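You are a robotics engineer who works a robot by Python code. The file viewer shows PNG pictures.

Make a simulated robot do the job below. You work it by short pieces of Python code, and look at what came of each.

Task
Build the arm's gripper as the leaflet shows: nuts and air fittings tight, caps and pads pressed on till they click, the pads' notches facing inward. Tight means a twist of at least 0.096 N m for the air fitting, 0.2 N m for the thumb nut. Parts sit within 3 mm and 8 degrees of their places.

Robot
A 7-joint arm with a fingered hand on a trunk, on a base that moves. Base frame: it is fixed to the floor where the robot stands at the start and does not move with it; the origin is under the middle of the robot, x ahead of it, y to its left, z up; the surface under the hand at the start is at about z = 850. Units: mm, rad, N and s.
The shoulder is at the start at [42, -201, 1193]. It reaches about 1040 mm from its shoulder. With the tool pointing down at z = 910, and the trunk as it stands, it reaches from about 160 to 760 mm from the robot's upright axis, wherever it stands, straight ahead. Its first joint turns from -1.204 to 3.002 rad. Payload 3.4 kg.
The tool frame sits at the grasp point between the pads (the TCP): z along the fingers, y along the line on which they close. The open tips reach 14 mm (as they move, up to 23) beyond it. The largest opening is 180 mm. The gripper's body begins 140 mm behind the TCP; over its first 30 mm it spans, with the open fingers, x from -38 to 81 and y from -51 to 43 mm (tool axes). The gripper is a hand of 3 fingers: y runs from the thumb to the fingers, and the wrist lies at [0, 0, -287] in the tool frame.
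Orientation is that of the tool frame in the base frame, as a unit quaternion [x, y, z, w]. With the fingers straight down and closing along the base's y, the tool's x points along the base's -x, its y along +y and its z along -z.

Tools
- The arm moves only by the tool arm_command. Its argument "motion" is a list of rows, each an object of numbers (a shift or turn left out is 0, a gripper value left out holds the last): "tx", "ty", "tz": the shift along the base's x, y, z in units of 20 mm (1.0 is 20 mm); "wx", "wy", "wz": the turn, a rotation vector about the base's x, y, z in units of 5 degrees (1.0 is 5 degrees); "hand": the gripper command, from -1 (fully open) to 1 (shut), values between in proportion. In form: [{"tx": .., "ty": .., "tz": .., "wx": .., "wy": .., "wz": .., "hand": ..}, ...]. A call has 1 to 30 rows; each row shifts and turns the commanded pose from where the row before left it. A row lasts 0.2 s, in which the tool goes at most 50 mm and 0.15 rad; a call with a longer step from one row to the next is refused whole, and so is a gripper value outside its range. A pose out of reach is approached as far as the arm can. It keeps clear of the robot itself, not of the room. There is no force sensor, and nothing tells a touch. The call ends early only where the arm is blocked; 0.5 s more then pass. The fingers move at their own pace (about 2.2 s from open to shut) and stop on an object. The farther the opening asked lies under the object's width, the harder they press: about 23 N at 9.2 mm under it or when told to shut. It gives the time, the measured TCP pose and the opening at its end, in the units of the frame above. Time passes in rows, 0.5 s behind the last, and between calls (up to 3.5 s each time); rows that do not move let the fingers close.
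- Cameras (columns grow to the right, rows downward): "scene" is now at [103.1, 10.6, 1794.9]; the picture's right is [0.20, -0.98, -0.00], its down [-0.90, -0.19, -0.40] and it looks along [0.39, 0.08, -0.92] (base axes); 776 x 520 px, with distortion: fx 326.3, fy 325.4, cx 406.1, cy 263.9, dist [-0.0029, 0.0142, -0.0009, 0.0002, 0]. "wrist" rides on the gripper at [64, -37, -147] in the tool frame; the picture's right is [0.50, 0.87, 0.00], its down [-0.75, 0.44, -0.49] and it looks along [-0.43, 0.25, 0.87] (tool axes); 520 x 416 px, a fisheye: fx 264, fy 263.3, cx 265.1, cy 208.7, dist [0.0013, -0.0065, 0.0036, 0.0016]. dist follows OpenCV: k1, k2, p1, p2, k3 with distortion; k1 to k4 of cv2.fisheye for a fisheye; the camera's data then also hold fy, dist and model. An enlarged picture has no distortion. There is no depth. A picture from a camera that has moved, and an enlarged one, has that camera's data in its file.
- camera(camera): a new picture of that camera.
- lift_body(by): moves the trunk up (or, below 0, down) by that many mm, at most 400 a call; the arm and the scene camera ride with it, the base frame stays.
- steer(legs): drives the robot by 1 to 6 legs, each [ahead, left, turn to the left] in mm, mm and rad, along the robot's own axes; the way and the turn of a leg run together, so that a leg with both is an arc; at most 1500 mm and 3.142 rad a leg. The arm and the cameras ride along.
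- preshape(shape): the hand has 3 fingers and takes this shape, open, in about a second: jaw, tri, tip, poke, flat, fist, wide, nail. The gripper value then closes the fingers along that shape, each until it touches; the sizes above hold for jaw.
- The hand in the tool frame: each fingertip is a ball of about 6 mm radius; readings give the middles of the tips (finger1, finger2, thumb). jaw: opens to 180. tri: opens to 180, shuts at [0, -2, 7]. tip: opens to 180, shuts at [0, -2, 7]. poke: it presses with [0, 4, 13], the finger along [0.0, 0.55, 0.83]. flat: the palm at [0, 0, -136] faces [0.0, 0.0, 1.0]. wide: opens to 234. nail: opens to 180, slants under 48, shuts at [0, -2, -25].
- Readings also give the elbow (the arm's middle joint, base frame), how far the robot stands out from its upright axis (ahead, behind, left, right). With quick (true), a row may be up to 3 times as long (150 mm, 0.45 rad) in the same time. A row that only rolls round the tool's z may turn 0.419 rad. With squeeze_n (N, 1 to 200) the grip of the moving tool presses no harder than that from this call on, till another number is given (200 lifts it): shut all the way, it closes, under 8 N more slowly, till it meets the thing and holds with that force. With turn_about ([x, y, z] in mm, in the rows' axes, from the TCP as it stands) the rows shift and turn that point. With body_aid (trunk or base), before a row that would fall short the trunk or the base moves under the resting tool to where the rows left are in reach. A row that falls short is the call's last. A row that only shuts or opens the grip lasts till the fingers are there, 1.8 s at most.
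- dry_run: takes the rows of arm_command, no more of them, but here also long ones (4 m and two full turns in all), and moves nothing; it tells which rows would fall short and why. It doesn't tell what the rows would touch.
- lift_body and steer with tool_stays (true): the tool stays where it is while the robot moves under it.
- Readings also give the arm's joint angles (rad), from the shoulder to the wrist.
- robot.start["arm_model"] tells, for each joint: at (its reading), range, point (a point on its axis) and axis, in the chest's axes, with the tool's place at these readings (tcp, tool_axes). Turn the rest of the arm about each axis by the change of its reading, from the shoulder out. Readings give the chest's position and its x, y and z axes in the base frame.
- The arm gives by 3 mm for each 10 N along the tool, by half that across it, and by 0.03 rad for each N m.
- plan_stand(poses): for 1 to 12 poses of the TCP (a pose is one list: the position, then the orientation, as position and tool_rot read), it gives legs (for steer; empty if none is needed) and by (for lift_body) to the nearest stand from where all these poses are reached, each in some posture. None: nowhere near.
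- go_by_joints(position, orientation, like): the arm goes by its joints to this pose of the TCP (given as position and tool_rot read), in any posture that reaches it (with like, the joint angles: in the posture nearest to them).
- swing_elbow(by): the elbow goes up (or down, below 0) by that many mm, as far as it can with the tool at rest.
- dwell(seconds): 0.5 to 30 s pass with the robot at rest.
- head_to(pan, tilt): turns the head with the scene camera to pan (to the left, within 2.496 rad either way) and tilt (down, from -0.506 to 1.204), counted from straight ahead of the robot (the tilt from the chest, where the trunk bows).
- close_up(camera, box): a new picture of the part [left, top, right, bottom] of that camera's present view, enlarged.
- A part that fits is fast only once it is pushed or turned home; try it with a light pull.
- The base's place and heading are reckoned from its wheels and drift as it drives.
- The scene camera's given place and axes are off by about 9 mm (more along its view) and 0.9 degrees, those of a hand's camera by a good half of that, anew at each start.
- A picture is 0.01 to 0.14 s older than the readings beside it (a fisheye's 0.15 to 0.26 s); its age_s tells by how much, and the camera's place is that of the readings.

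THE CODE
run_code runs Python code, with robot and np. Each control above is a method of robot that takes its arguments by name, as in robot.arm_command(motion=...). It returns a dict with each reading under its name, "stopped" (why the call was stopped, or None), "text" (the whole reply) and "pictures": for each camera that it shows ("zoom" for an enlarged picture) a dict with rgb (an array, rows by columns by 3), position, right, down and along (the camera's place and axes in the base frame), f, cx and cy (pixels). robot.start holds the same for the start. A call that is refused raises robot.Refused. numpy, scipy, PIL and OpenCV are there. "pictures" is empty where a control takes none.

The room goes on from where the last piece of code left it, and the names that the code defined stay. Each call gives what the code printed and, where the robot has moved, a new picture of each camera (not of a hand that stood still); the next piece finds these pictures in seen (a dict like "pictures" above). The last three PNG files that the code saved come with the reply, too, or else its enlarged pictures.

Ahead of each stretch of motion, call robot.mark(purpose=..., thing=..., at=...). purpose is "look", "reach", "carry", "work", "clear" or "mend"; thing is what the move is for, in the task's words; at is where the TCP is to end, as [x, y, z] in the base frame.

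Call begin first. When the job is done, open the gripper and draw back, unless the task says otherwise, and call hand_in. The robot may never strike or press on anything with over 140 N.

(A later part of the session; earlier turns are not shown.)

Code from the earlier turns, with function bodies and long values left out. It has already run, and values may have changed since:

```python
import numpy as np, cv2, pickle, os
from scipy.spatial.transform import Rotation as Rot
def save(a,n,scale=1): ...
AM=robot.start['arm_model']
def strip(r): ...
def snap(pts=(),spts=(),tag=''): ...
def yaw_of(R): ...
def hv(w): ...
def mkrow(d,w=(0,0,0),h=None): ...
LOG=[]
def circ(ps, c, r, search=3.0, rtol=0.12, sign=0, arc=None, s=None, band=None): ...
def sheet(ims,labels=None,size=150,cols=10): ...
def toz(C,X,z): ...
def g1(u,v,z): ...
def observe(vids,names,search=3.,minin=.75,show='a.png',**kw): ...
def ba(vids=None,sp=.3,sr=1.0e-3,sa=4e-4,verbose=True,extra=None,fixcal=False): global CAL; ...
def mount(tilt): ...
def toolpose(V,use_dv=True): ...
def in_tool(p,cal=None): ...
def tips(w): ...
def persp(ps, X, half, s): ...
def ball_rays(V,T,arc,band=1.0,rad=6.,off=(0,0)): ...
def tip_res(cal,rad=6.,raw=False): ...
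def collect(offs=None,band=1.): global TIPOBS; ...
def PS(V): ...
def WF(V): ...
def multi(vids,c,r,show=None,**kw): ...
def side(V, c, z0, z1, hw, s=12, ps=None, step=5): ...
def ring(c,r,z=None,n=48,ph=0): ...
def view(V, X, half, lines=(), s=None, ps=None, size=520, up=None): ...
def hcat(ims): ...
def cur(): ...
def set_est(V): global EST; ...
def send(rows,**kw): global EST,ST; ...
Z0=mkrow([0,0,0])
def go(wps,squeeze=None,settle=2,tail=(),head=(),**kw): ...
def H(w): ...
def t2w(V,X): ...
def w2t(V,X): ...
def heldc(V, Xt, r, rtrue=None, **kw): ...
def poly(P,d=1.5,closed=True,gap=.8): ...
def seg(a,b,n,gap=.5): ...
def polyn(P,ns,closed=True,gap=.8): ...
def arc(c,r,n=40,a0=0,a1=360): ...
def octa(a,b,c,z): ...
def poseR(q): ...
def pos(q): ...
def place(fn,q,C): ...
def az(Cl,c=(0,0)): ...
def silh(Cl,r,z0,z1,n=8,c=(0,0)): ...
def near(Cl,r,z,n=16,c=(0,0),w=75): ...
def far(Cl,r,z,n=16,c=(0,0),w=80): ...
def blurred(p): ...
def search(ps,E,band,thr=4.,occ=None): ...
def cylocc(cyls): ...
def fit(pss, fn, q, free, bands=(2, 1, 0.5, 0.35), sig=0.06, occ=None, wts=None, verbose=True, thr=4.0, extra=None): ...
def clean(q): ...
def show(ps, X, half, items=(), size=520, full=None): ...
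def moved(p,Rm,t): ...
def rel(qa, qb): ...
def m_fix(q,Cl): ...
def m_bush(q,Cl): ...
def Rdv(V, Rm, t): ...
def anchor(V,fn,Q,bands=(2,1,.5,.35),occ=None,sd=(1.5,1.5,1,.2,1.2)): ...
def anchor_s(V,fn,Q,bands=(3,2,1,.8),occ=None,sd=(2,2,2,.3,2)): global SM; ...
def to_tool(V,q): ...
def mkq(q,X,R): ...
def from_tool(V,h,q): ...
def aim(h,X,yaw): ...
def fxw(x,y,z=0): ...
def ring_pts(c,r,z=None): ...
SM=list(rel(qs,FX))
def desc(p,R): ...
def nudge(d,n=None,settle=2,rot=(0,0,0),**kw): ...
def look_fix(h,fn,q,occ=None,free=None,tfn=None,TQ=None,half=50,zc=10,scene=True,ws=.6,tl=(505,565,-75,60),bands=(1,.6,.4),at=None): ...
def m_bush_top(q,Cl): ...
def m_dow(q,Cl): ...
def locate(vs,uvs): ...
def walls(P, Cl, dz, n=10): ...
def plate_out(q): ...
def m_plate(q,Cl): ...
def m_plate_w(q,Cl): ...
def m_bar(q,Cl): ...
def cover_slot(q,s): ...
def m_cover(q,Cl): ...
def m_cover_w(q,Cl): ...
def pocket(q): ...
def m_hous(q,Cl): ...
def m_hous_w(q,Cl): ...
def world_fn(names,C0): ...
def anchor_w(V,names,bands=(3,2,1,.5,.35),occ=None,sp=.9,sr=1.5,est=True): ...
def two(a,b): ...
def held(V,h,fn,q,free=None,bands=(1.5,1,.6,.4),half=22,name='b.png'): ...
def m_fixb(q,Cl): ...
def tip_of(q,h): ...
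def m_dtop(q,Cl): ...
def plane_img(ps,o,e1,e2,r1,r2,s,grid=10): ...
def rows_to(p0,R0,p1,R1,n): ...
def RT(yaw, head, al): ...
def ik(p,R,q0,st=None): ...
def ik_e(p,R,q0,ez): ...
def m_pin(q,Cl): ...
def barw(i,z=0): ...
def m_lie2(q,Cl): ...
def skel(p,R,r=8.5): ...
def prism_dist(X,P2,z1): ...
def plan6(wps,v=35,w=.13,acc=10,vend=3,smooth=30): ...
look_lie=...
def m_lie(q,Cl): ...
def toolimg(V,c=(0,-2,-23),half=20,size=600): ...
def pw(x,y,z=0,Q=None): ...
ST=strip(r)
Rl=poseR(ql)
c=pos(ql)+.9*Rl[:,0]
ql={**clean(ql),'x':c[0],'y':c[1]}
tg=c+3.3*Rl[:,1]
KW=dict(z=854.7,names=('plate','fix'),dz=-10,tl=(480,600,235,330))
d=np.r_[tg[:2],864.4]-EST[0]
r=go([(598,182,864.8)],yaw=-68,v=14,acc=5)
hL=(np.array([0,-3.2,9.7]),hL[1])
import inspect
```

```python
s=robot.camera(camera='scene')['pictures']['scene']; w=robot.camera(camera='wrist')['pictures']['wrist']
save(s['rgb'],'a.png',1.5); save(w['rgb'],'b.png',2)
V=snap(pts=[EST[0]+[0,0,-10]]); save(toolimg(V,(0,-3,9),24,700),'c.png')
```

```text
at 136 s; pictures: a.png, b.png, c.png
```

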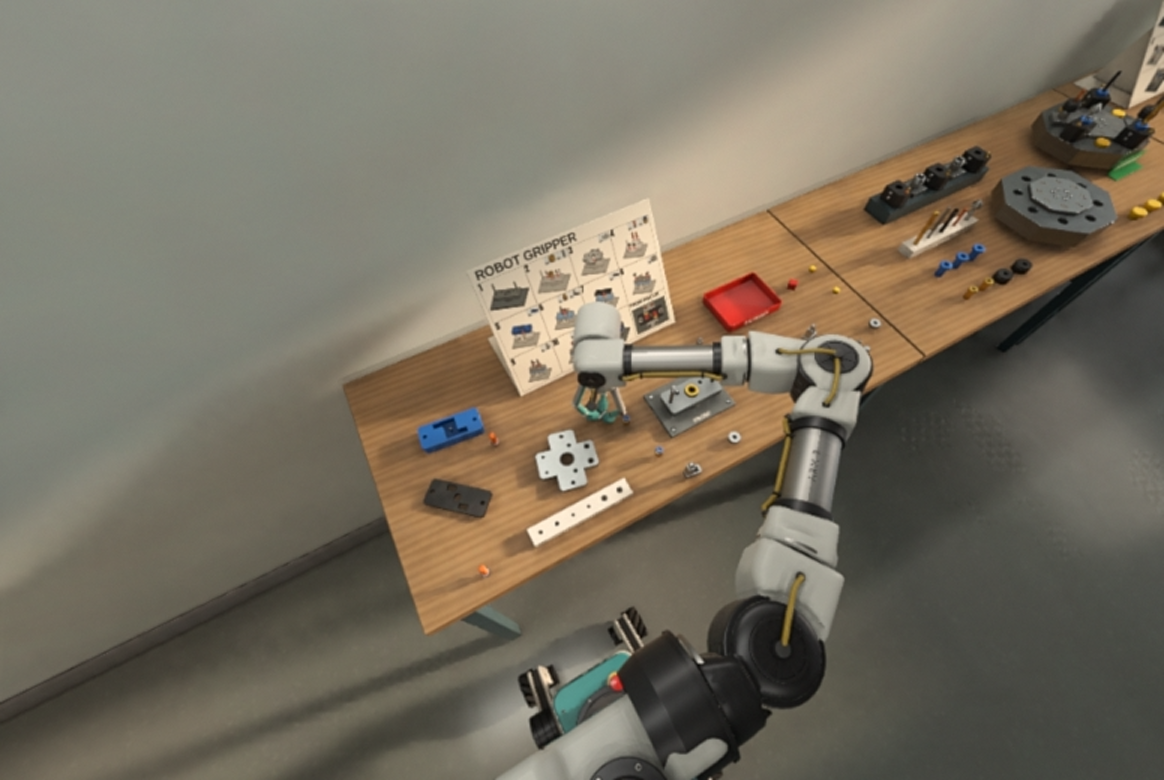

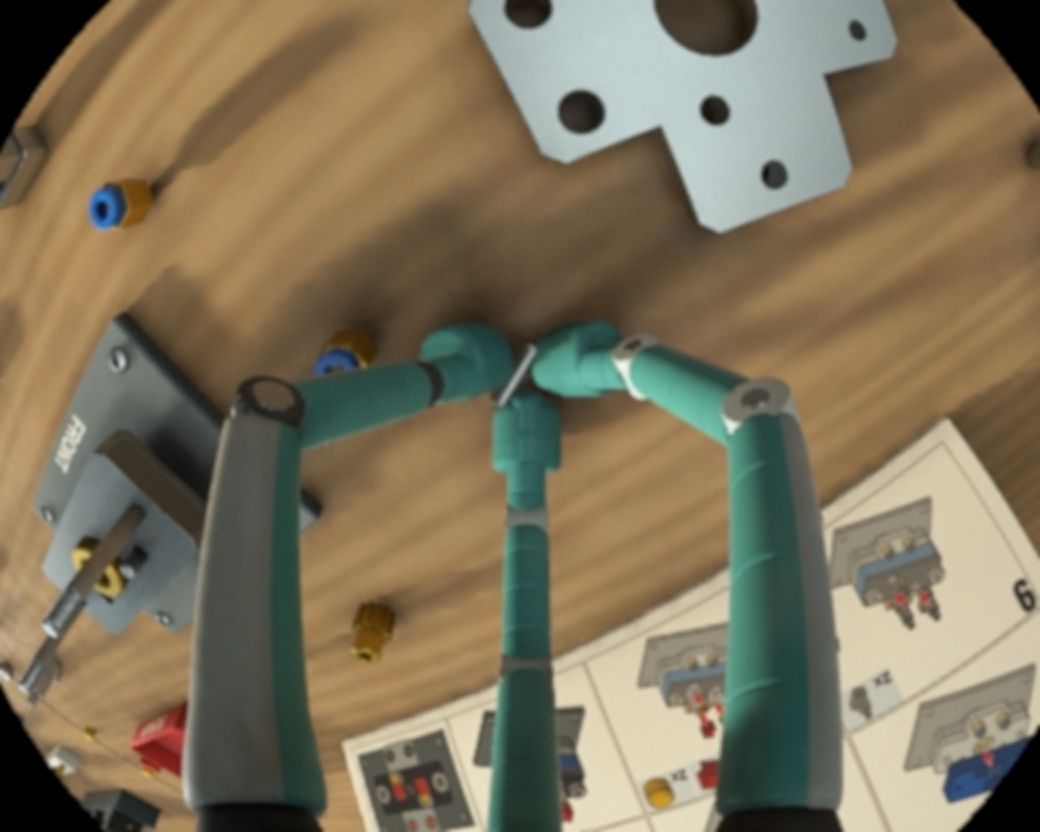

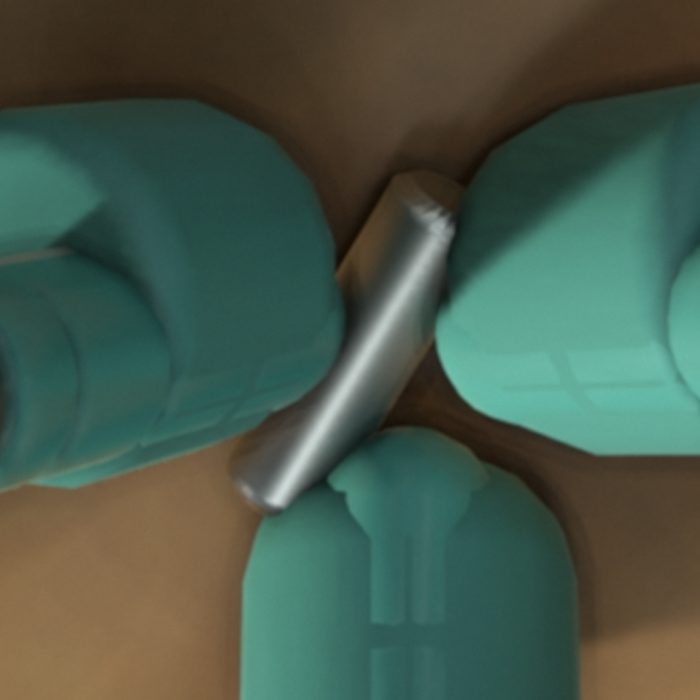

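```python
tgt=aim(hL,[513.8,206.4,854.3],-105); tgt[2]=863.7; print(tgt)
robot.mark(purpose='mend',thing='dowel',at=list(map(float,tgt)))
go([[560,191,863.9],tgt],yaw=-105,v=12,acc=5,vend=3,ywin=(.4,1),settle=3)
ql=dict(x=513.8,y=206.4,z=854.5,yaw=75)
V,_=look_lie(ql,fitit=False,**KW)
ql=from_tool(V,hL,ql); print(clean(ql))
save(toolimg(V,(0,-3,9),24,600),'c.png')
```

```text
[516.89 205.57 863.7 ]
t 138.5 pos [515.6, 207.0, 865.1] yaw -105.4 lean(mrad) 2 -3 w 10.6 q [1.707, 1.093, -1.768, 2.265, 1.497, -1.45, 1.445] stopped None
   read-est [-1.29  1.43  1.4 ] rot [-3.17 -2.44 -6.39]
x=499.80(0.20) y=280.32(0.20) z=1013.82(0.11) yaw=-0.04(0.04) rx=0.37(1.21) ry=0.65(1.25) | inl ['235/696 0.09']
tool [516.61 205.57 864.77] yaw -105.42 tilt [-3.76 -3.57] [[8.0, 5.6, 7.5], [-7.6, 6.0, 6.5], [0.1, -10.4, 6.9]]
{'x': np.float64(513.5602863323884), 'y': np.float64(206.38063049660613), 'z': np.float64(855.0567149604599), 'yaw': np.float64(-105.38625955549706), 'rx': np.float64(-0.8853887811986525), 'ry': np.float64(-7.563263162443081)}
at 139 s; pictures: scene, wrist, a.png, c.png
```

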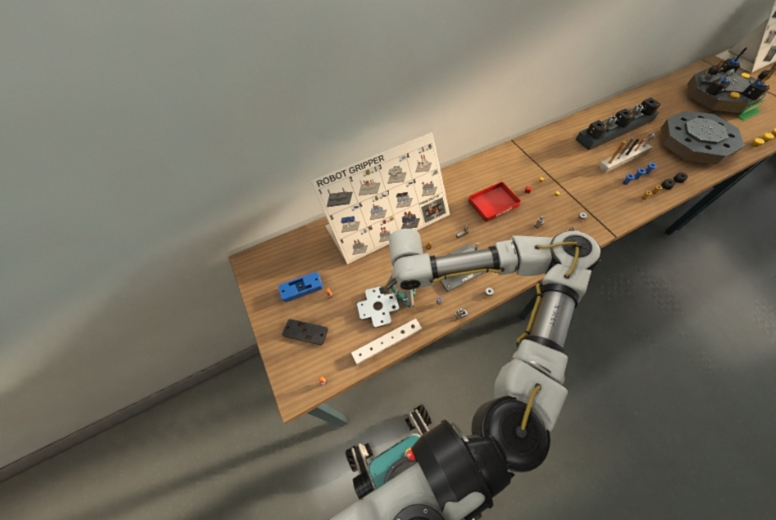

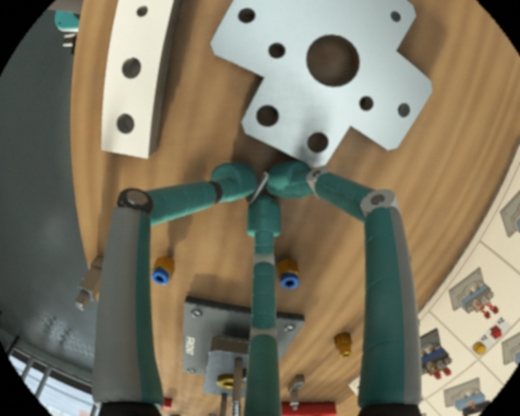

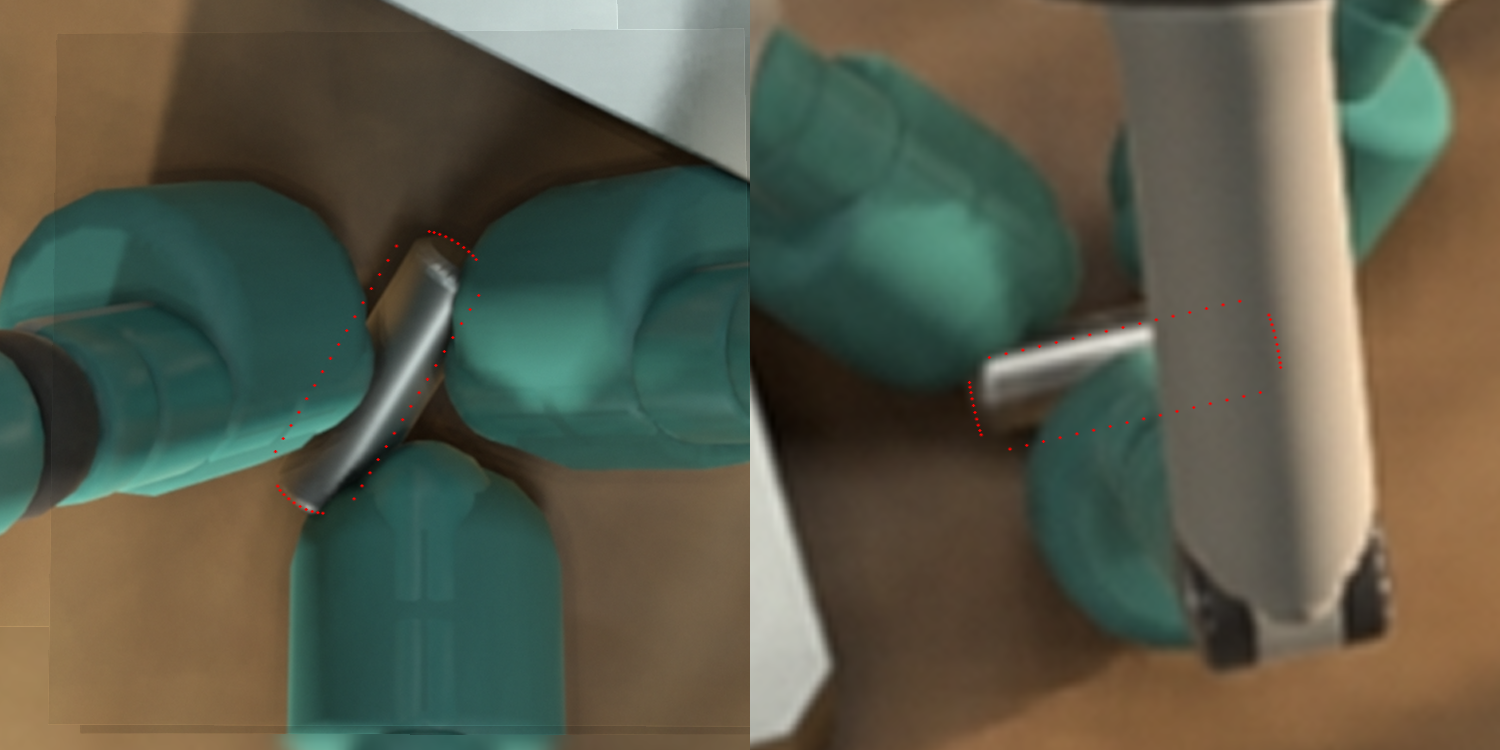

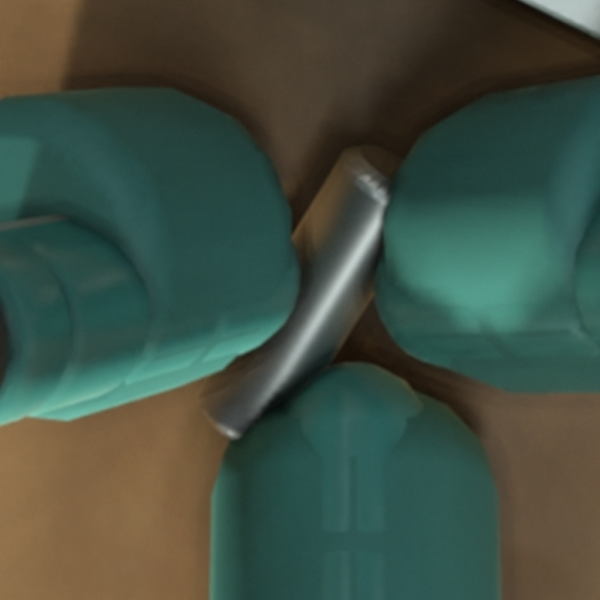

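```python
def skelj(p,R,w=10):
    r=w/2+6; out=[]
    for a in (30,150,270):
        u=np.array([np.cos(np.radians(a)),np.sin(np.radians(a)),0]); pts=[u*r+[0,0,7],u*(r+26.5)+[0,0,-21],u*(50+r*.6)+[0,0,-70],u*32+[0,0,-140]]
        out+=[p+R.apply(np.linspace(pts[i],pts[i+1],14)) for i in range(3)]
    return np.vstack(out)
def cyld(X,c,r,z1): return np.hypot(np.maximum(np.hypot(X[:,0]-c[0],X[:,1]-c[1])-r,0),np.maximum(X[:,2]-z1,0))
q0=np.array(ST['joint angles'])
for yl in (0,-8,-14):
  for head in (65,70,75,80):
    for al in (62,):
        R=RT(head-150,head,al); d=np.array([np.cos(np.radians(head)),np.sin(np.radians(head)),0])
        c=pw(60,yl,4.6)-d*5.7; p=c-R.apply([0,0,7]); X=np.vstack([skelj(p,R,8),skelj(p,R,20)])
        q,e,_=ik(p,R,q0)
        print(yl,head,al,'fitA %.1f fitB %.1f bench %.1f stud %.1f'%(cyld(X,(554,146),8,881).min()-7,cyld(X,(455,121),8,881).min()-7,X[:,2].min()-7-850.5,cyld(X,fxw(0,54),4,957).min()-7),'ik',q,'%.1f'%e)
print(np.array(AM['range']).T)
```

```text
0 65 62 fitA 6.4 fitB 26.6 bench 4.5 stud 58.9 ik [ 1.54  1.56 -1.85  2.14  2.48 -0.5  -0.28] 0.4
0 70 62 fitA -1.5 fitB 20.0 bench 4.5 stud 48.9 ik [ 1.45  1.51 -1.74  2.06  2.54 -0.62 -0.37] 0.4
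0 75 62 fitA -7.0 fitB 15.0 bench 4.5 stud 41.1 ik [ 1.38  1.47 -1.65  1.98  2.57 -0.74 -0.42] 0.3
0 80 62 fitA -7.0 fitB 12.1 bench 4.5 stud 36.6 ik [ 1.32  1.43 -1.57  1.91  2.57 -0.85 -0.46] 0.3
-8 65 62 fitA 14.4 fitB 30.9 bench 4.5 stud 65.4 ik [ 1.58  1.57 -1.9   2.16  2.46 -0.5  -0.27] 0.4
-8 70 62 fitA 6.4 fitB 23.5 bench 4.5 stud 55.2 ik [ 1.49  1.53 -1.78  2.08  2.53 -0.61 -0.37] 0.4
-8 75 62 fitA -1.8 fitB 17.2 bench 4.5 stud 46.5 ik [ 1.41  1.49 -1.68  2.    2.57 -0.72 -0.42] 0.3
-8 80 62 fitA -7.0 fitB 12.6 bench 4.5 stud 40.5 ik [ 1.35  1.44 -1.6   1.93  2.58 -0.84 -0.47] 0.3
-14 65 62 fitA 20.3 fitB 30.1 bench 4.5 stud 70.3 ik [ 1.62  1.59 -1.94  2.18  2.45 -0.49 -0.27] 0.4
-14 70 62 fitA 12.3 fitB 26.8 bench 4.5 stud 60.1 ik [ 1.51  1.54 -1.81  2.1   2.53 -0.6  -0.36] 0.4
-14 75 62 fitA 3.9 fitB 20.0 bench 4.5 stud 50.9 ik [ 1.43  1.5  -1.71  2.02  2.56 -0.72 -0.43] 0.3
-14 80 62 fitA -4.6 fitB 14.3 bench 4.5 stud 44.0 ik [ 1.37  1.45 -1.62  1.95  2.58 -0.83 -0.47] 0.3
[[-1.15 -0.4  -2.57  0.03 -2.86 -2.01 -3.  ]
 [ 2.97  2.57  2.57  2.51  2.86  2.01  3.  ]]
at 139 s; pictures: none, as the robot has not moved
```

```python
YW=-110.5
tgt=aim(hL,pw(59.0,-12,4),YW); tgt[2]=877.2; print(tgt)
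robot.mark(purpose='mend',thing='dowel',at=list(map(float,tgt)))
dz=862.9-EST[0][2]
send([mkrow([0,0,0],h=hv(16)),mkrow([0,0,dz]),Z0,H(6),Z0],squeeze_n=3)
print(ST['fingertips'])
d=tgt-EST[0]; dy=np.radians(YW-yaw_of(EST[1])); f=lambda a,z:mkrow([d[0]*a,d[1]*a,z],(0,0,dy*a))
send([f(0,12),f(.22,6.8),f(.58,0),f(.2,-1.5),f(0,d[2]-17.3),Z0,Z0])
print(ST['fingertips'])
KW=dict(z=868.4,names=('plate','fix'),dz=-10,tl=(480,600,235,330))
c=pw(59,-12,4); ql=dict(x=c[0],y=c[1],z=868.4,yaw=69.5)
V,_=look_lie(ql,fitit=False,**KW)
save(toolimg(V,(0,-3,9),24,600),'c.png')
```

```text
[513.21 242.03 877.2 ]
t 140.5 pos [517.3, 207.3, 862.1] yaw -105.3 lean(mrad) 2 -3 w 12.4 q [1.703, 1.091, -1.768, 2.26, 1.496, -1.447, 1.443] stopped None
   read-est [ 0.69  1.73 -0.8 ] rot [0.57 1.15 2.56]
[[7.2, 4.9, 6.1], [-5.6, 5.0, 5.8], [-0.4, -11.7, 5.7]]
t 142.0 pos [512.4, 242.4, 877.5] yaw -110.5 lean(mrad) 1 -2 w 5.3 q [1.724, 1.018, -1.754, 2.279, 1.529, -1.463, 1.623] stopped None
   read-est [-0.81  0.37  0.3 ] rot [ 2.41  2.08 -0.4 ]
[[7.4, 4.0, 6.6], [-7.6, 4.0, 7.0], [0.1, -8.7, 6.8]]
x=503.05(0.22) y=319.94(0.22) z=1031.04(0.10) yaw=0.01(0.03) rx=0.12(1.24) ry=0.38(1.20) | inl ['264/696 0.09']
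tool [513.   241.85 878.98] yaw -110.58 tilt [-2.43  0.64] [[7.4, 4.0, 6.6], [-7.6, 4.0, 7.0], [0.1, -8.7, 6.8]]
at 142 s; pictures: scene, wrist, a.png, c.png
```

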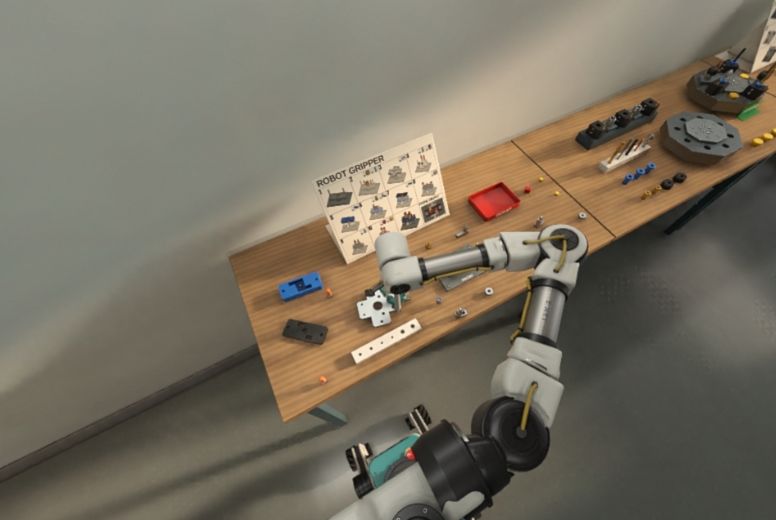

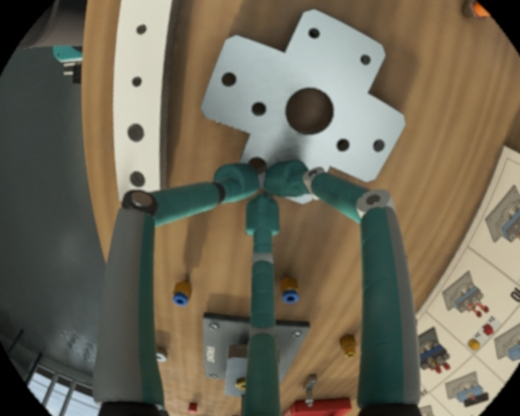

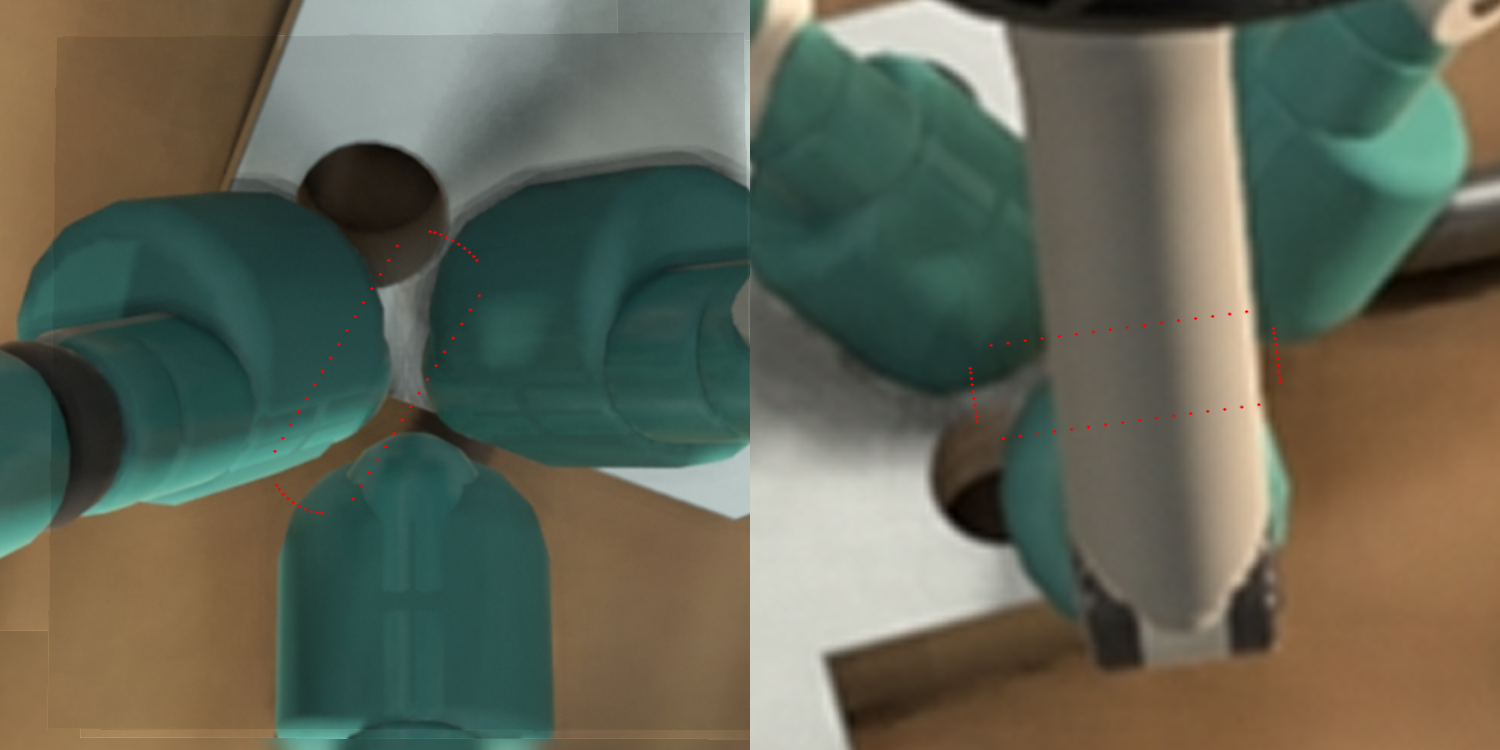

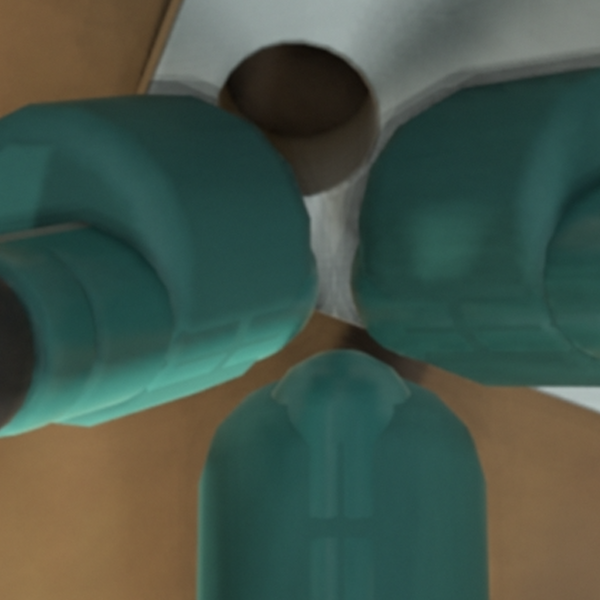

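```python
c=np.array([513.5,208,854.5])
V2=snap(pts=[c,c+[15,0,0],c+[-15,0,0]],spts=[c]); V2['dv']=V['dv']; SS=[moved(p,*SM) for p in V2['sz']]
ql=dict(x=513.5,y=206.4,z=854.5,yaw=74.6)
save(hcat([show(ps,c,36,[(m_lie,ql)],750,full=f) for ps,f in ((PS(V2),WF(V2)),(SS,None))]),'a.png')
for L in LOG[-14:]: print(L['t'],L['position'],L['width'],L['fingertips'])
```

```text
109.1 [629.8, 8.7, 861.4] 28.3 [[17.9, 10.1, -24.7], [-18.5, 9.4, -25.1], [0.2, -20.4, -25.1]]
110.8 [630.7, 14.7, 831.9] 28.3 [[17.9, 10.1, -24.7], [-18.5, 9.4, -25.1], [0.2, -20.4, -25.1]]
112.9 [629.4, 12.5, 831.2] 10.5 [[7.7, 4.6, -26.4], [-8.4, 4.9, -25.0], [0.1, -12.9, -25.4]]
115.5 [629.7, 13.8, 839.0] 9.5 [[7.0, 5.3, -25.7], [-7.0, 5.1, -26.5], [0.2, -11.1, -26.9]]
122.4 [596.0, 287.5, 852.3] 5.9 [[8.2, 4.1, -24.5], [-8.5, 4.8, -25.3], [-0.4, -9.3, -23.8]]
124.5 [608.8, 199.6, 965.6] 5.9 [[8.2, 4.1, -24.5], [-8.5, 4.8, -25.3], [-0.4, -9.3, -23.8]]
128.2 [608.9, 199.7, 965.5] 28.7 [[16.5, 9.6, 7.2], [-17.4, 10.0, 7.1], [-0.5, -20.8, 6.6]]
130.4 [613.4, 163.6, 883.6] 28.9 [[16.5, 9.6, 7.2], [-17.6, 9.9, 6.6], [-0.5, -20.8, 6.6]]
131.9 [615.3, 165.6, 864.3] 28.9 [[16.5, 9.6, 7.2], [-17.6, 9.9, 6.6], [-0.5, -20.8, 6.6]]
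133.7 [616.3, 163.9, 863.8] 11.4 [[8.9, 5.7, 6.7], [-9.2, 5.9, 7.1], [0.3, -10.0, 7.2]]
135.8 [597.7, 183.1, 863.8] 11.3 [[8.0, 5.6, 7.5], [-7.6, 6.0, 6.5], [0.3, -10.0, 7.2]]
138.5 [515.6, 207.0, 865.1] 10.6 [[8.0, 5.6, 7.5], [-7.6, 6.0, 6.5], [0.1, -10.4, 6.9]]
140.5 [517.3, 207.3, 862.1] 12.4 [[7.2, 4.9, 6.1], [-5.6, 5.0, 5.8], [-0.4, -11.7, 5.7]]
142.0 [512.4, 242.4, 877.5] 5.3 [[7.4, 4.0, 6.6], [-7.6, 4.0, 7.0], [0.1, -8.7, 6.8]]
at 142 s; pictures: a.png
```

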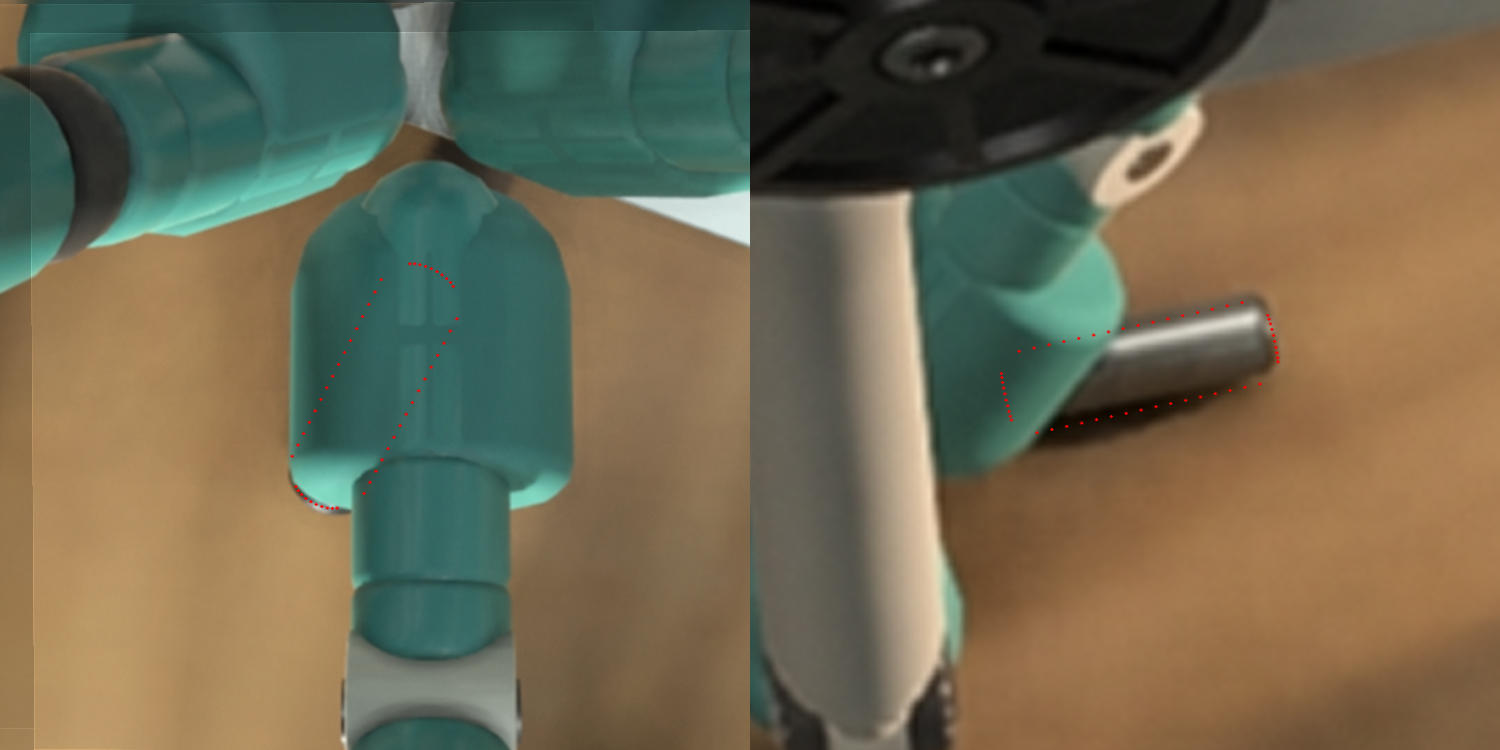

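```python
for L in LOG:
    if 20<L['t']<125: print(L['t'],L['position'],'%.0f'%yaw_of(Rot.from_quat(L['tool_rot'])),L['shape'],L['width'],L['fingertips'])
```

```text
20.9 [532.9, -3.0, 919.8] -30 jaw 26.7 [[13.9, 8.8, 7.9], [-17.1, 9.9, 6.9], [0.2, -18.1, 6.2]]
22.1 [532.3, -3.3, 909.3] -30 jaw 27.0 [[13.9, 8.8, 7.9], [-17.1, 9.9, 6.9], [0.2, -18.1, 6.2]]
23.4 [532.1, -3.3, 909.6] -30 jaw 38.7 [[21.1, 11.9, 6.8], [-20.4, 12.5, 7.0], [0.5, -23.6, 6.4]]
25.0 [532.7, -3.4, 983.6] -30 jaw 33.3 [[19.9, 11.7, 7.7], [-19.9, 10.8, 7.6], [0.0, -23.5, 6.6]]
27.5 [559.6, 189.3, 902.1] -60 jaw 21.9 [[15.5, 8.7, 6.5], [-15.2, 7.3, 6.9], [0.2, -16.8, 6.1]]
29.1 [558.6, 186.3, 875.6] -60 jaw 21.9 [[15.5, 8.7, 6.5], [-15.2, 7.3, 6.9], [0.2, -16.8, 6.1]]
29.6 [558.7, 187.8, 877.1] -60 jaw 21.9 [[15.5, 8.7, 6.5], [-15.2, 7.3, 6.9], [0.2, -16.8, 6.1]]
31.3 [558.7, 187.8, 877.2] -60 jaw 3.4 [[-9.2, 5.7, 1.5], [-6.0, -6.0, 3.9], [-0.2, -2.0, 4.3]]
37.3 [558.8, 187.8, 877.2] -60 jaw 22.6 [[14.3, 8.9, 7.3], [-15.5, 8.0, 6.4], [-0.3, -16.8, 6.0]]
40.2 [466.2, 409.4, 899.6] -30 jaw 23.0 [[14.3, 8.9, 7.3], [-14.6, 8.6, 6.5], [-0.3, -16.8, 6.0]]
41.7 [465.5, 409.6, 880.1] -30 jaw 15.2 [[12.1, 7.3, 6.7], [-12.3, 6.8, 7.4], [-0.4, -14.6, 7.2]]
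42.3 [467.0, 409.8, 877.8] -30 jaw 15.2 [[12.1, 7.3, 6.7], [-12.3, 6.8, 7.4], [-0.4, -14.6, 7.2]]
43.3 [467.1, 409.9, 877.7] -30 jaw 8.5 [[7.2, 4.1, 6.6], [-8.5, 4.7, 7.4], [-0.3, -9.6, 7.3]]
45.3 [468.3, 409.8, 910.4] -30 jaw 9.6 [[7.0, 4.1, 5.9], [-7.9, 3.9, 6.1], [-0.3, -9.6, 7.3]]
49.1 [543.3, 24.8, 929.7] 38 jaw 8.4 [[7.6, 4.0, 6.3], [-7.9, 3.9, 6.1], [0.1, -9.1, 7.4]]
50.2 [543.0, 25.2, 922.5] 38 jaw 8.4 [[7.6, 4.0, 6.3], [-7.9, 3.9, 6.1], [0.1, -9.1, 7.4]]
51.5 [544.3, 24.3, 916.5] 38 jaw 9.4 [[7.4, 3.7, 6.7], [-7.9, 3.9, 6.1], [0.1, -9.1, 7.4]]
53.5 [543.5, 24.7, 912.1] 38 jaw 16.8 [[11.1, 7.1, 6.5], [-12.4, 6.9, 7.8], [0.4, -13.5, 7.0]]
56.2 [598.8, 45.4, 984.7] 0 jaw 15.3 [[11.5, 6.7, 7.5], [-12.3, 7.2, 7.2], [0.4, -13.5, 7.0]]
61.3 [645.1, 60.7, 893.3] -146 jaw 31.1 [[19.8, 10.8, 8.0], [-20.0, 11.0, 7.8], [0.1, -22.2, 7.0]]
63.0 [644.3, 62.5, 864.4] -146 jaw 31.0 [[19.8, 10.8, 8.0], [-20.0, 11.0, 7.8], [0.1, -22.2, 7.0]]
65.9 [626.8, 58.2, 863.7] -146 jaw 32.6 [[19.2, 11.3, 6.2], [-20.2, 11.6, 7.2], [0.1, -22.2, 7.0]]
69.6 [638.0, 61.5, 865.0] -146 jaw 11.8 [[11.5, 6.7, 6.4], [-9.8, 6.0, 6.9], [0.2, -12.2, 6.7]]
70.7 [637.0, 62.2, 864.1] -146 jaw 11.9 [[7.7, 4.3, 6.2], [-7.8, 5.8, 6.1], [-0.3, -9.9, 6.8]]
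71.4 [637.0, 62.2, 864.2] -146 jaw 11.9 [[8.3, 3.8, 5.2], [-7.8, 5.8, 6.1], [-0.3, -9.9, 6.8]]
73.0 [636.0, 62.9, 871.3] -146 jaw 5.2 [[5.9, 2.6, 7.3], [-5.5, 3.2, 5.9], [0.8, -8.8, 6.5]]
74.0 [636.0, 62.9, 871.2] -146 jaw 15.9 [[11.9, 6.1, 7.0], [-11.7, 7.2, 6.9], [-0.7, -14.3, 7.3]]
76.4 [641.1, 63.5, 865.2] -146 jaw 6.5 [[3.9, 2.7, 5.6], [-7.8, 4.5, 7.0], [0.1, -8.8, 6.5]]
77.6 [640.6, 63.7, 862.9] -146 jaw 8.0 [[5.5, 3.4, 6.0], [-8.4, 5.5, 5.2], [0.1, -8.8, 6.5]]
79.3 [641.9, 63.3, 870.6] -146 jaw 5.3 [[8.0, 5.4, 7.8], [-8.2, 3.5, 8.2], [0.1, -8.8, 6.5]]
81.8 [625.6, 75.8, 1000.0] -100 jaw 5.3 [[8.6, 4.4, 6.8], [-8.2, 3.5, 8.2], [0.1, -8.8, 6.5]]
86.5 [625.4, 75.8, 1000.1] -100 nail 48.6 [[26.0, 14.9, -24.7], [-26.3, 14.9, -23.7], [-0.6, -29.9, -23.5]]
87.6 [625.4, 75.8, 1000.1] -100 nail 31.1 [[19.1, 10.7, -25.7], [-17.8, 11.6, -24.8], [-0.1, -21.7, -24.7]]
88.6 [625.4, 75.8, 1000.1] -100 nail 18.4 [[11.7, 6.3, -25.7], [-10.0, 6.3, -25.9], [1.0, -14.5, -25.6]]
91.5 [635.6, 65.9, 851.4] -146 nail 23.5 [[15.9, 9.2, -25.4], [-17.0, 9.1, -24.9], [0.0, -18.4, -24.0]]
92.8 [635.8, 64.3, 838.3] -146 nail 23.5 [[15.9, 9.2, -25.4], [-17.0, 9.1, -24.9], [0.0, -18.4, -24.0]]
93.9 [635.9, 64.3, 831.9] -146 nail 23.7 [[15.9, 9.2, -25.4], [-17.0, 9.1, -24.9], [-0.5, -17.6, -25.2]]
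94.7 [635.7, 64.5, 831.6] -146 nail 23.7 [[15.9, 9.2, -25.4], [-17.0, 9.1, -24.9], [-0.5, -17.6, -25.2]]
96.3 [634.8, 63.5, 831.5] -146 nail 6.5 [[5.3, 3.2, -26.3], [-6.7, 4.9, -24.7], [0.3, -9.0, -26.2]]
97.2 [635.4, 63.9, 838.9] -146 nail 5.8 [[6.5, 3.2, -25.9], [-6.7, 4.9, -24.7], [0.3, -9.0, -26.2]]
98.9 [635.4, 63.6, 848.8] -146 nail 5.2 [[6.2, 3.8, -25.4], [-6.7, 4.9, -24.7], [0.3, -9.0, -26.2]]
104.2 [422.8, 439.3, 896.4] -65 nail 0.0 [[4.9, 2.3, -24.4], [-5.0, 1.7, -23.6], [-0.3, -5.9, -24.8]]
109.1 [629.8, 8.7, 861.4] -33 nail 28.3 [[17.9, 10.1, -24.7], [-18.5, 9.4, -25.1], [0.2, -20.4, -25.1]]
110.8 [630.7, 14.7, 831.9] -33 nail 28.3 [[17.9, 10.1, -24.7], [-18.5, 9.4, -25.1], [0.2, -20.4, -25.1]]
112.9 [629.4, 12.5, 831.2] -33 nail 10.5 [[7.7, 4.6, -26.4], [-8.4, 4.9, -25.0], [0.1, -12.9, -25.4]]
115.5 [629.7, 13.8, 839.0] -33 nail 9.5 [[7.0, 5.3, -25.7], [-7.0, 5.1, -26.5], [0.2, -11.1, -26.9]]
122.4 [596.0, 287.5, 852.3] -13 nail 5.9 [[8.2, 4.1, -24.5], [-8.5, 4.8, -25.3], [-0.4, -9.3, -23.8]]
124.5 [608.8, 199.6, 965.6] -27 nail 5.9 [[8.2, 4.1, -24.5], [-8.5, 4.8, -25.3], [-0.4, -9.3, -23.8]]
at 142 s; pictures: none, as the robot has not moved
```

```python
YW=-105.4
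g=aim(hL,[513.5,206.4,854.5],YW); g[2]=864.6
robot.mark(purpose='mend',thing='dowel',at=list(map(float,g)))
go([[g[0],g[1],879.5],g],yaw=YW,v=16,acc=7,vend=3,width=26,rnd=8,settle=1,squeeze=2)
send([H(8),Z0]); print(ST['fingertips'])
D0=pw(103,-12,0); D0[2]=854.5; YW=-104
g=aim(hL,D0,YW); g[2]=864.0
go([g],yaw=YW,v=6,acc=4,vend=2,settle=1,tail=[Z0,H(42)])
KW=dict(z=854.5,names=('plate','fix'),dz=-10,tl=(480,600,235,330))
ql=dict(x=D0[0],y=D0[1],z=854.5,yaw=76)
V,ql=look_lie(ql,**KW)
```

```text
t 143.8 pos [516.7, 206.1, 864.9] yaw -105.4 lean(mrad) 6 2 w 26.5 q [1.693, 1.098, -1.765, 2.265, 1.485, -1.442, 1.442] stopped None
   read-est [0.11 0.55 0.3 ] rot [ 2.04 -5.98 -0.62]
t 144.5 pos [516.5, 206.3, 864.8] yaw -105.4 lean(mrad) 6 2 w 23.7 q [1.693, 1.098, -1.765, 2.264, 1.487, -1.442, 1.442] stopped None
   read-est [-0.09  0.75  0.2 ] rot [ 2.04 -5.98 -0.62]
[[13.1, 7.8, 6.5], [-10.9, 7.9, 6.0], [-0.1, -17.2, 6.3]]
t 147.1 pos [502.9, 198.7, 862.9] yaw -104.0 lean(mrad) 0 3 w 42.1 q [1.691, 1.131, -1.763, 2.299, 1.487, -1.449, 1.417] stopped None
   read-est [-0.58 -0.79 -1.1 ] rot [ 2.81 -0.34  0.55]
x=484.20(0.19) y=275.16(0.21) z=1016.17(0.13) yaw=0.02(0.04) rx=-0.07(1.13) ry=0.29(1.20) | inl ['254/696 0.09']
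tool [503.72 198.98 864.58] yaw -103.94 tilt [1.32 0.83] [[22.4, 13.1, 6.8], [-21.6, 13.0, 6.8], [0.0, -27.0, 6.7]]
x=500.91(0.09) y=199.44(0.19) z=854.51(0.20) yaw=73.17(0.68) | inl ['23/52 0.06']
at 147 s; pictures: scene, wrist, a.png
```

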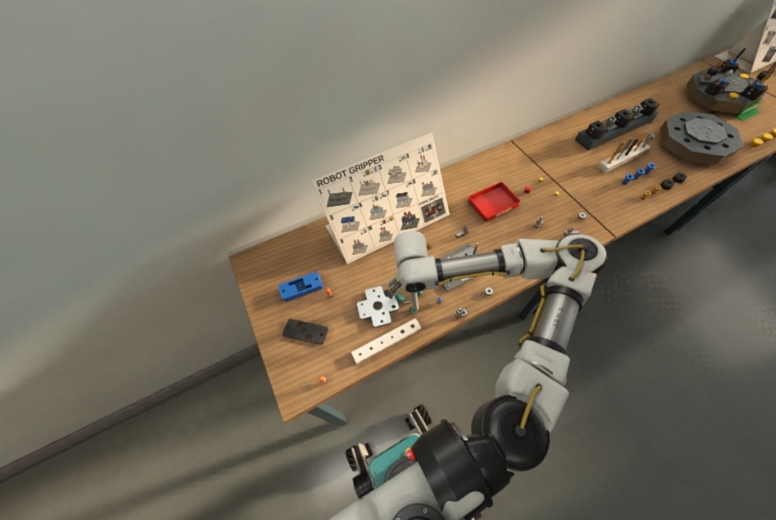

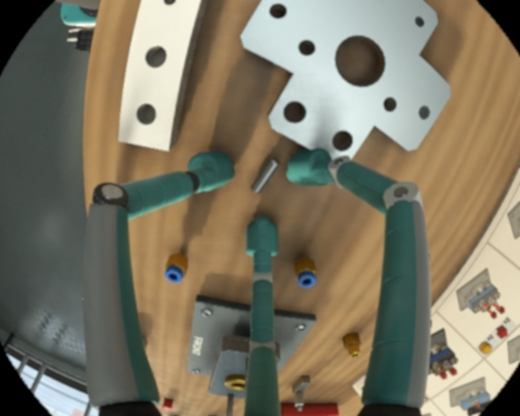

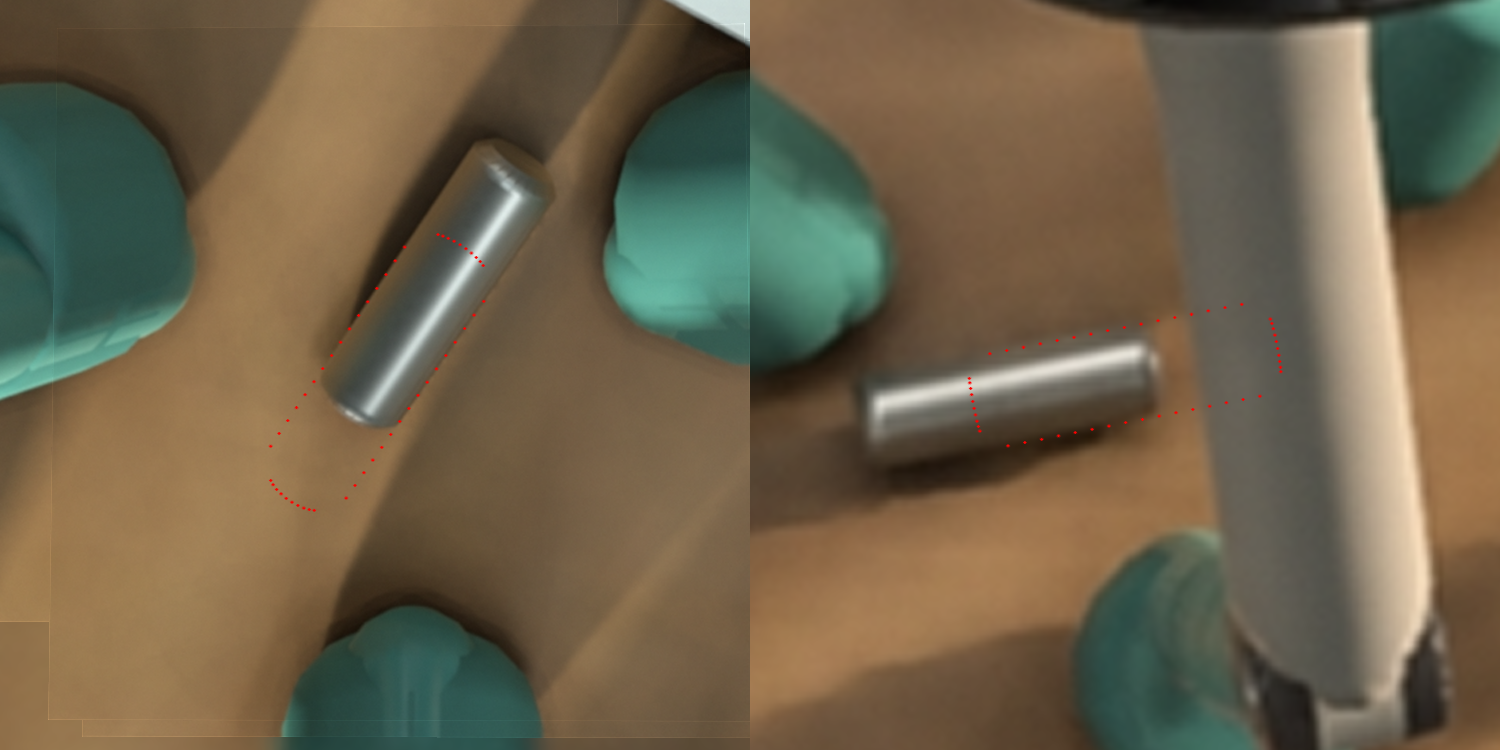

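```python
ql=fit([PS(V)],m_lie,dict(x=503.7,y=208.8,z=854.5,yaw=73.2),dict(x=3,y=3,z=.2,yaw=8),bands=(2,1.5,1,.6,.4))
def shut(w,sq,upto,n0=2,nmax=12):
    send([H(w)]+[Z0]*n0,squeeze_n=sq); k=0
    while ST['width']>upto and k<nmax: send([Z0]*2); k+=3
    print('tips',ST['fingertips'])
YW=-105
g=aim(hL,pos(ql),YW); g[2]=864.5
robot.mark(purpose='mend',thing='dowel',at=list(map(float,g)))
go([g],yaw=YW,v=6,acc=4,vend=2,settle=1,width=22,squeeze=8)
shut(8,2,12.5,n0=3)
D0=pw(104,-12,0); D0[2]=854.5; YW=-104
g=aim(hL,D0,YW); g[2]=864.3
go([g],yaw=YW,v=6,acc=4,vend=2,settle=1,tail=[Z0,H(42)])
ql=dict(x=D0[0],y=D0[1],z=854.5,yaw=76)
V,ql=look_lie(ql,**KW)
```

```text
x=503.73(0.05) y=208.77(0.09) z=854.53(0.19) yaw=73.17(0.31) | inl ['49/52 0.05']
t 148.6 pos [505.9, 209.4, 863.2] yaw -105.0 lean(mrad) 6 -1 w 18.0 q [1.684, 1.107, -1.759, 2.297, 1.478, -1.449, 1.459] stopped None
   read-est [-0.92  1.46 -1.3 ] rot [-0.74 -5.6  -0.41]
t 149.5 pos [506.4, 209.5, 863.1] yaw -105.1 lean(mrad) 8 -1 w 15.2 q [1.686, 1.105, -1.759, 2.297, 1.478, -1.45, 1.461] stopped None
   read-est [-0.42  1.56 -1.4 ] rot [-1.11 -8.41 -2.  ]
t 150.0 pos [506.4, 209.5, 863.1] yaw -105.1 lean(mrad) 8 -1 w 15.2 q [1.686, 1.105, -1.759, 2.297, 1.478, -1.45, 1.461] stopped None
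   read-est [-0.42  1.56 -1.4 ] rot [-1.11 -8.41 -2.  ]
t 150.5 pos [506.4, 209.5, 863.1] yaw -105.1 lean(mrad) 8 -1 w 15.2 q [1.686, 1.105, -1.759, 2.297, 1.478, -1.45, 1.461] stopped None
   read-est [-0.42  1.56 -1.4 ] rot [-1.11 -8.41 -2.  ]
t 151.0 pos [506.4, 209.5, 863.1] yaw -105.1 lean(mrad) 8 -1 w 15.2 q [1.686, 1.105, -1.759, 2.297, 1.478, -1.45, 1.461] stopped None
   read-est [-0.42  1.56 -1.4 ] rot [-1.11 -8.41 -2.  ]
t 151.5 pos [506.4, 209.5, 863.1] yaw -105.0 lean(mrad) 8 -1 w 15.2 q [1.686, 1.105, -1.759, 2.297, 1.478, -1.45, 1.461] stopped None
   read-est [-0.42  1.56 -1.4 ] rot [-1.11 -8.41  0.81]
tips [[8.8, 5.7, 6.4], [-9.2, 6.3, 6.3], [-0.3, -12.3, 5.6]]
t 154.3 pos [503.0, 199.8, 865.4] yaw -104.0 lean(mrad) 5 -3 w 47.1 q [1.686, 1.127, -1.758, 2.302, 1.478, -1.456, 1.426] stopped None
   read-est [-0.26  1.29  1.1 ] rot [-3.5  -5.27  0.55]
x=483.34(0.20) y=275.62(0.20) z=1015.12(0.13) yaw=0.06(0.04) rx=-0.03(1.14) ry=0.24(1.22) | inl ['263/696 0.10']
tool [503.66 199.18 864.75] yaw -104.10 tilt [-7.72 -4.02] [[22.8, 13.4, 7.4], [-24.3, 14.2, 6.8], [0.4, -30.6, 7.1]]
x=500.15(0.12) y=199.67(0.16) z=854.50(0.20) yaw=71.97(0.90) | inl ['12/52 0.09']
at 154 s; pictures: scene, wrist, a.png
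```

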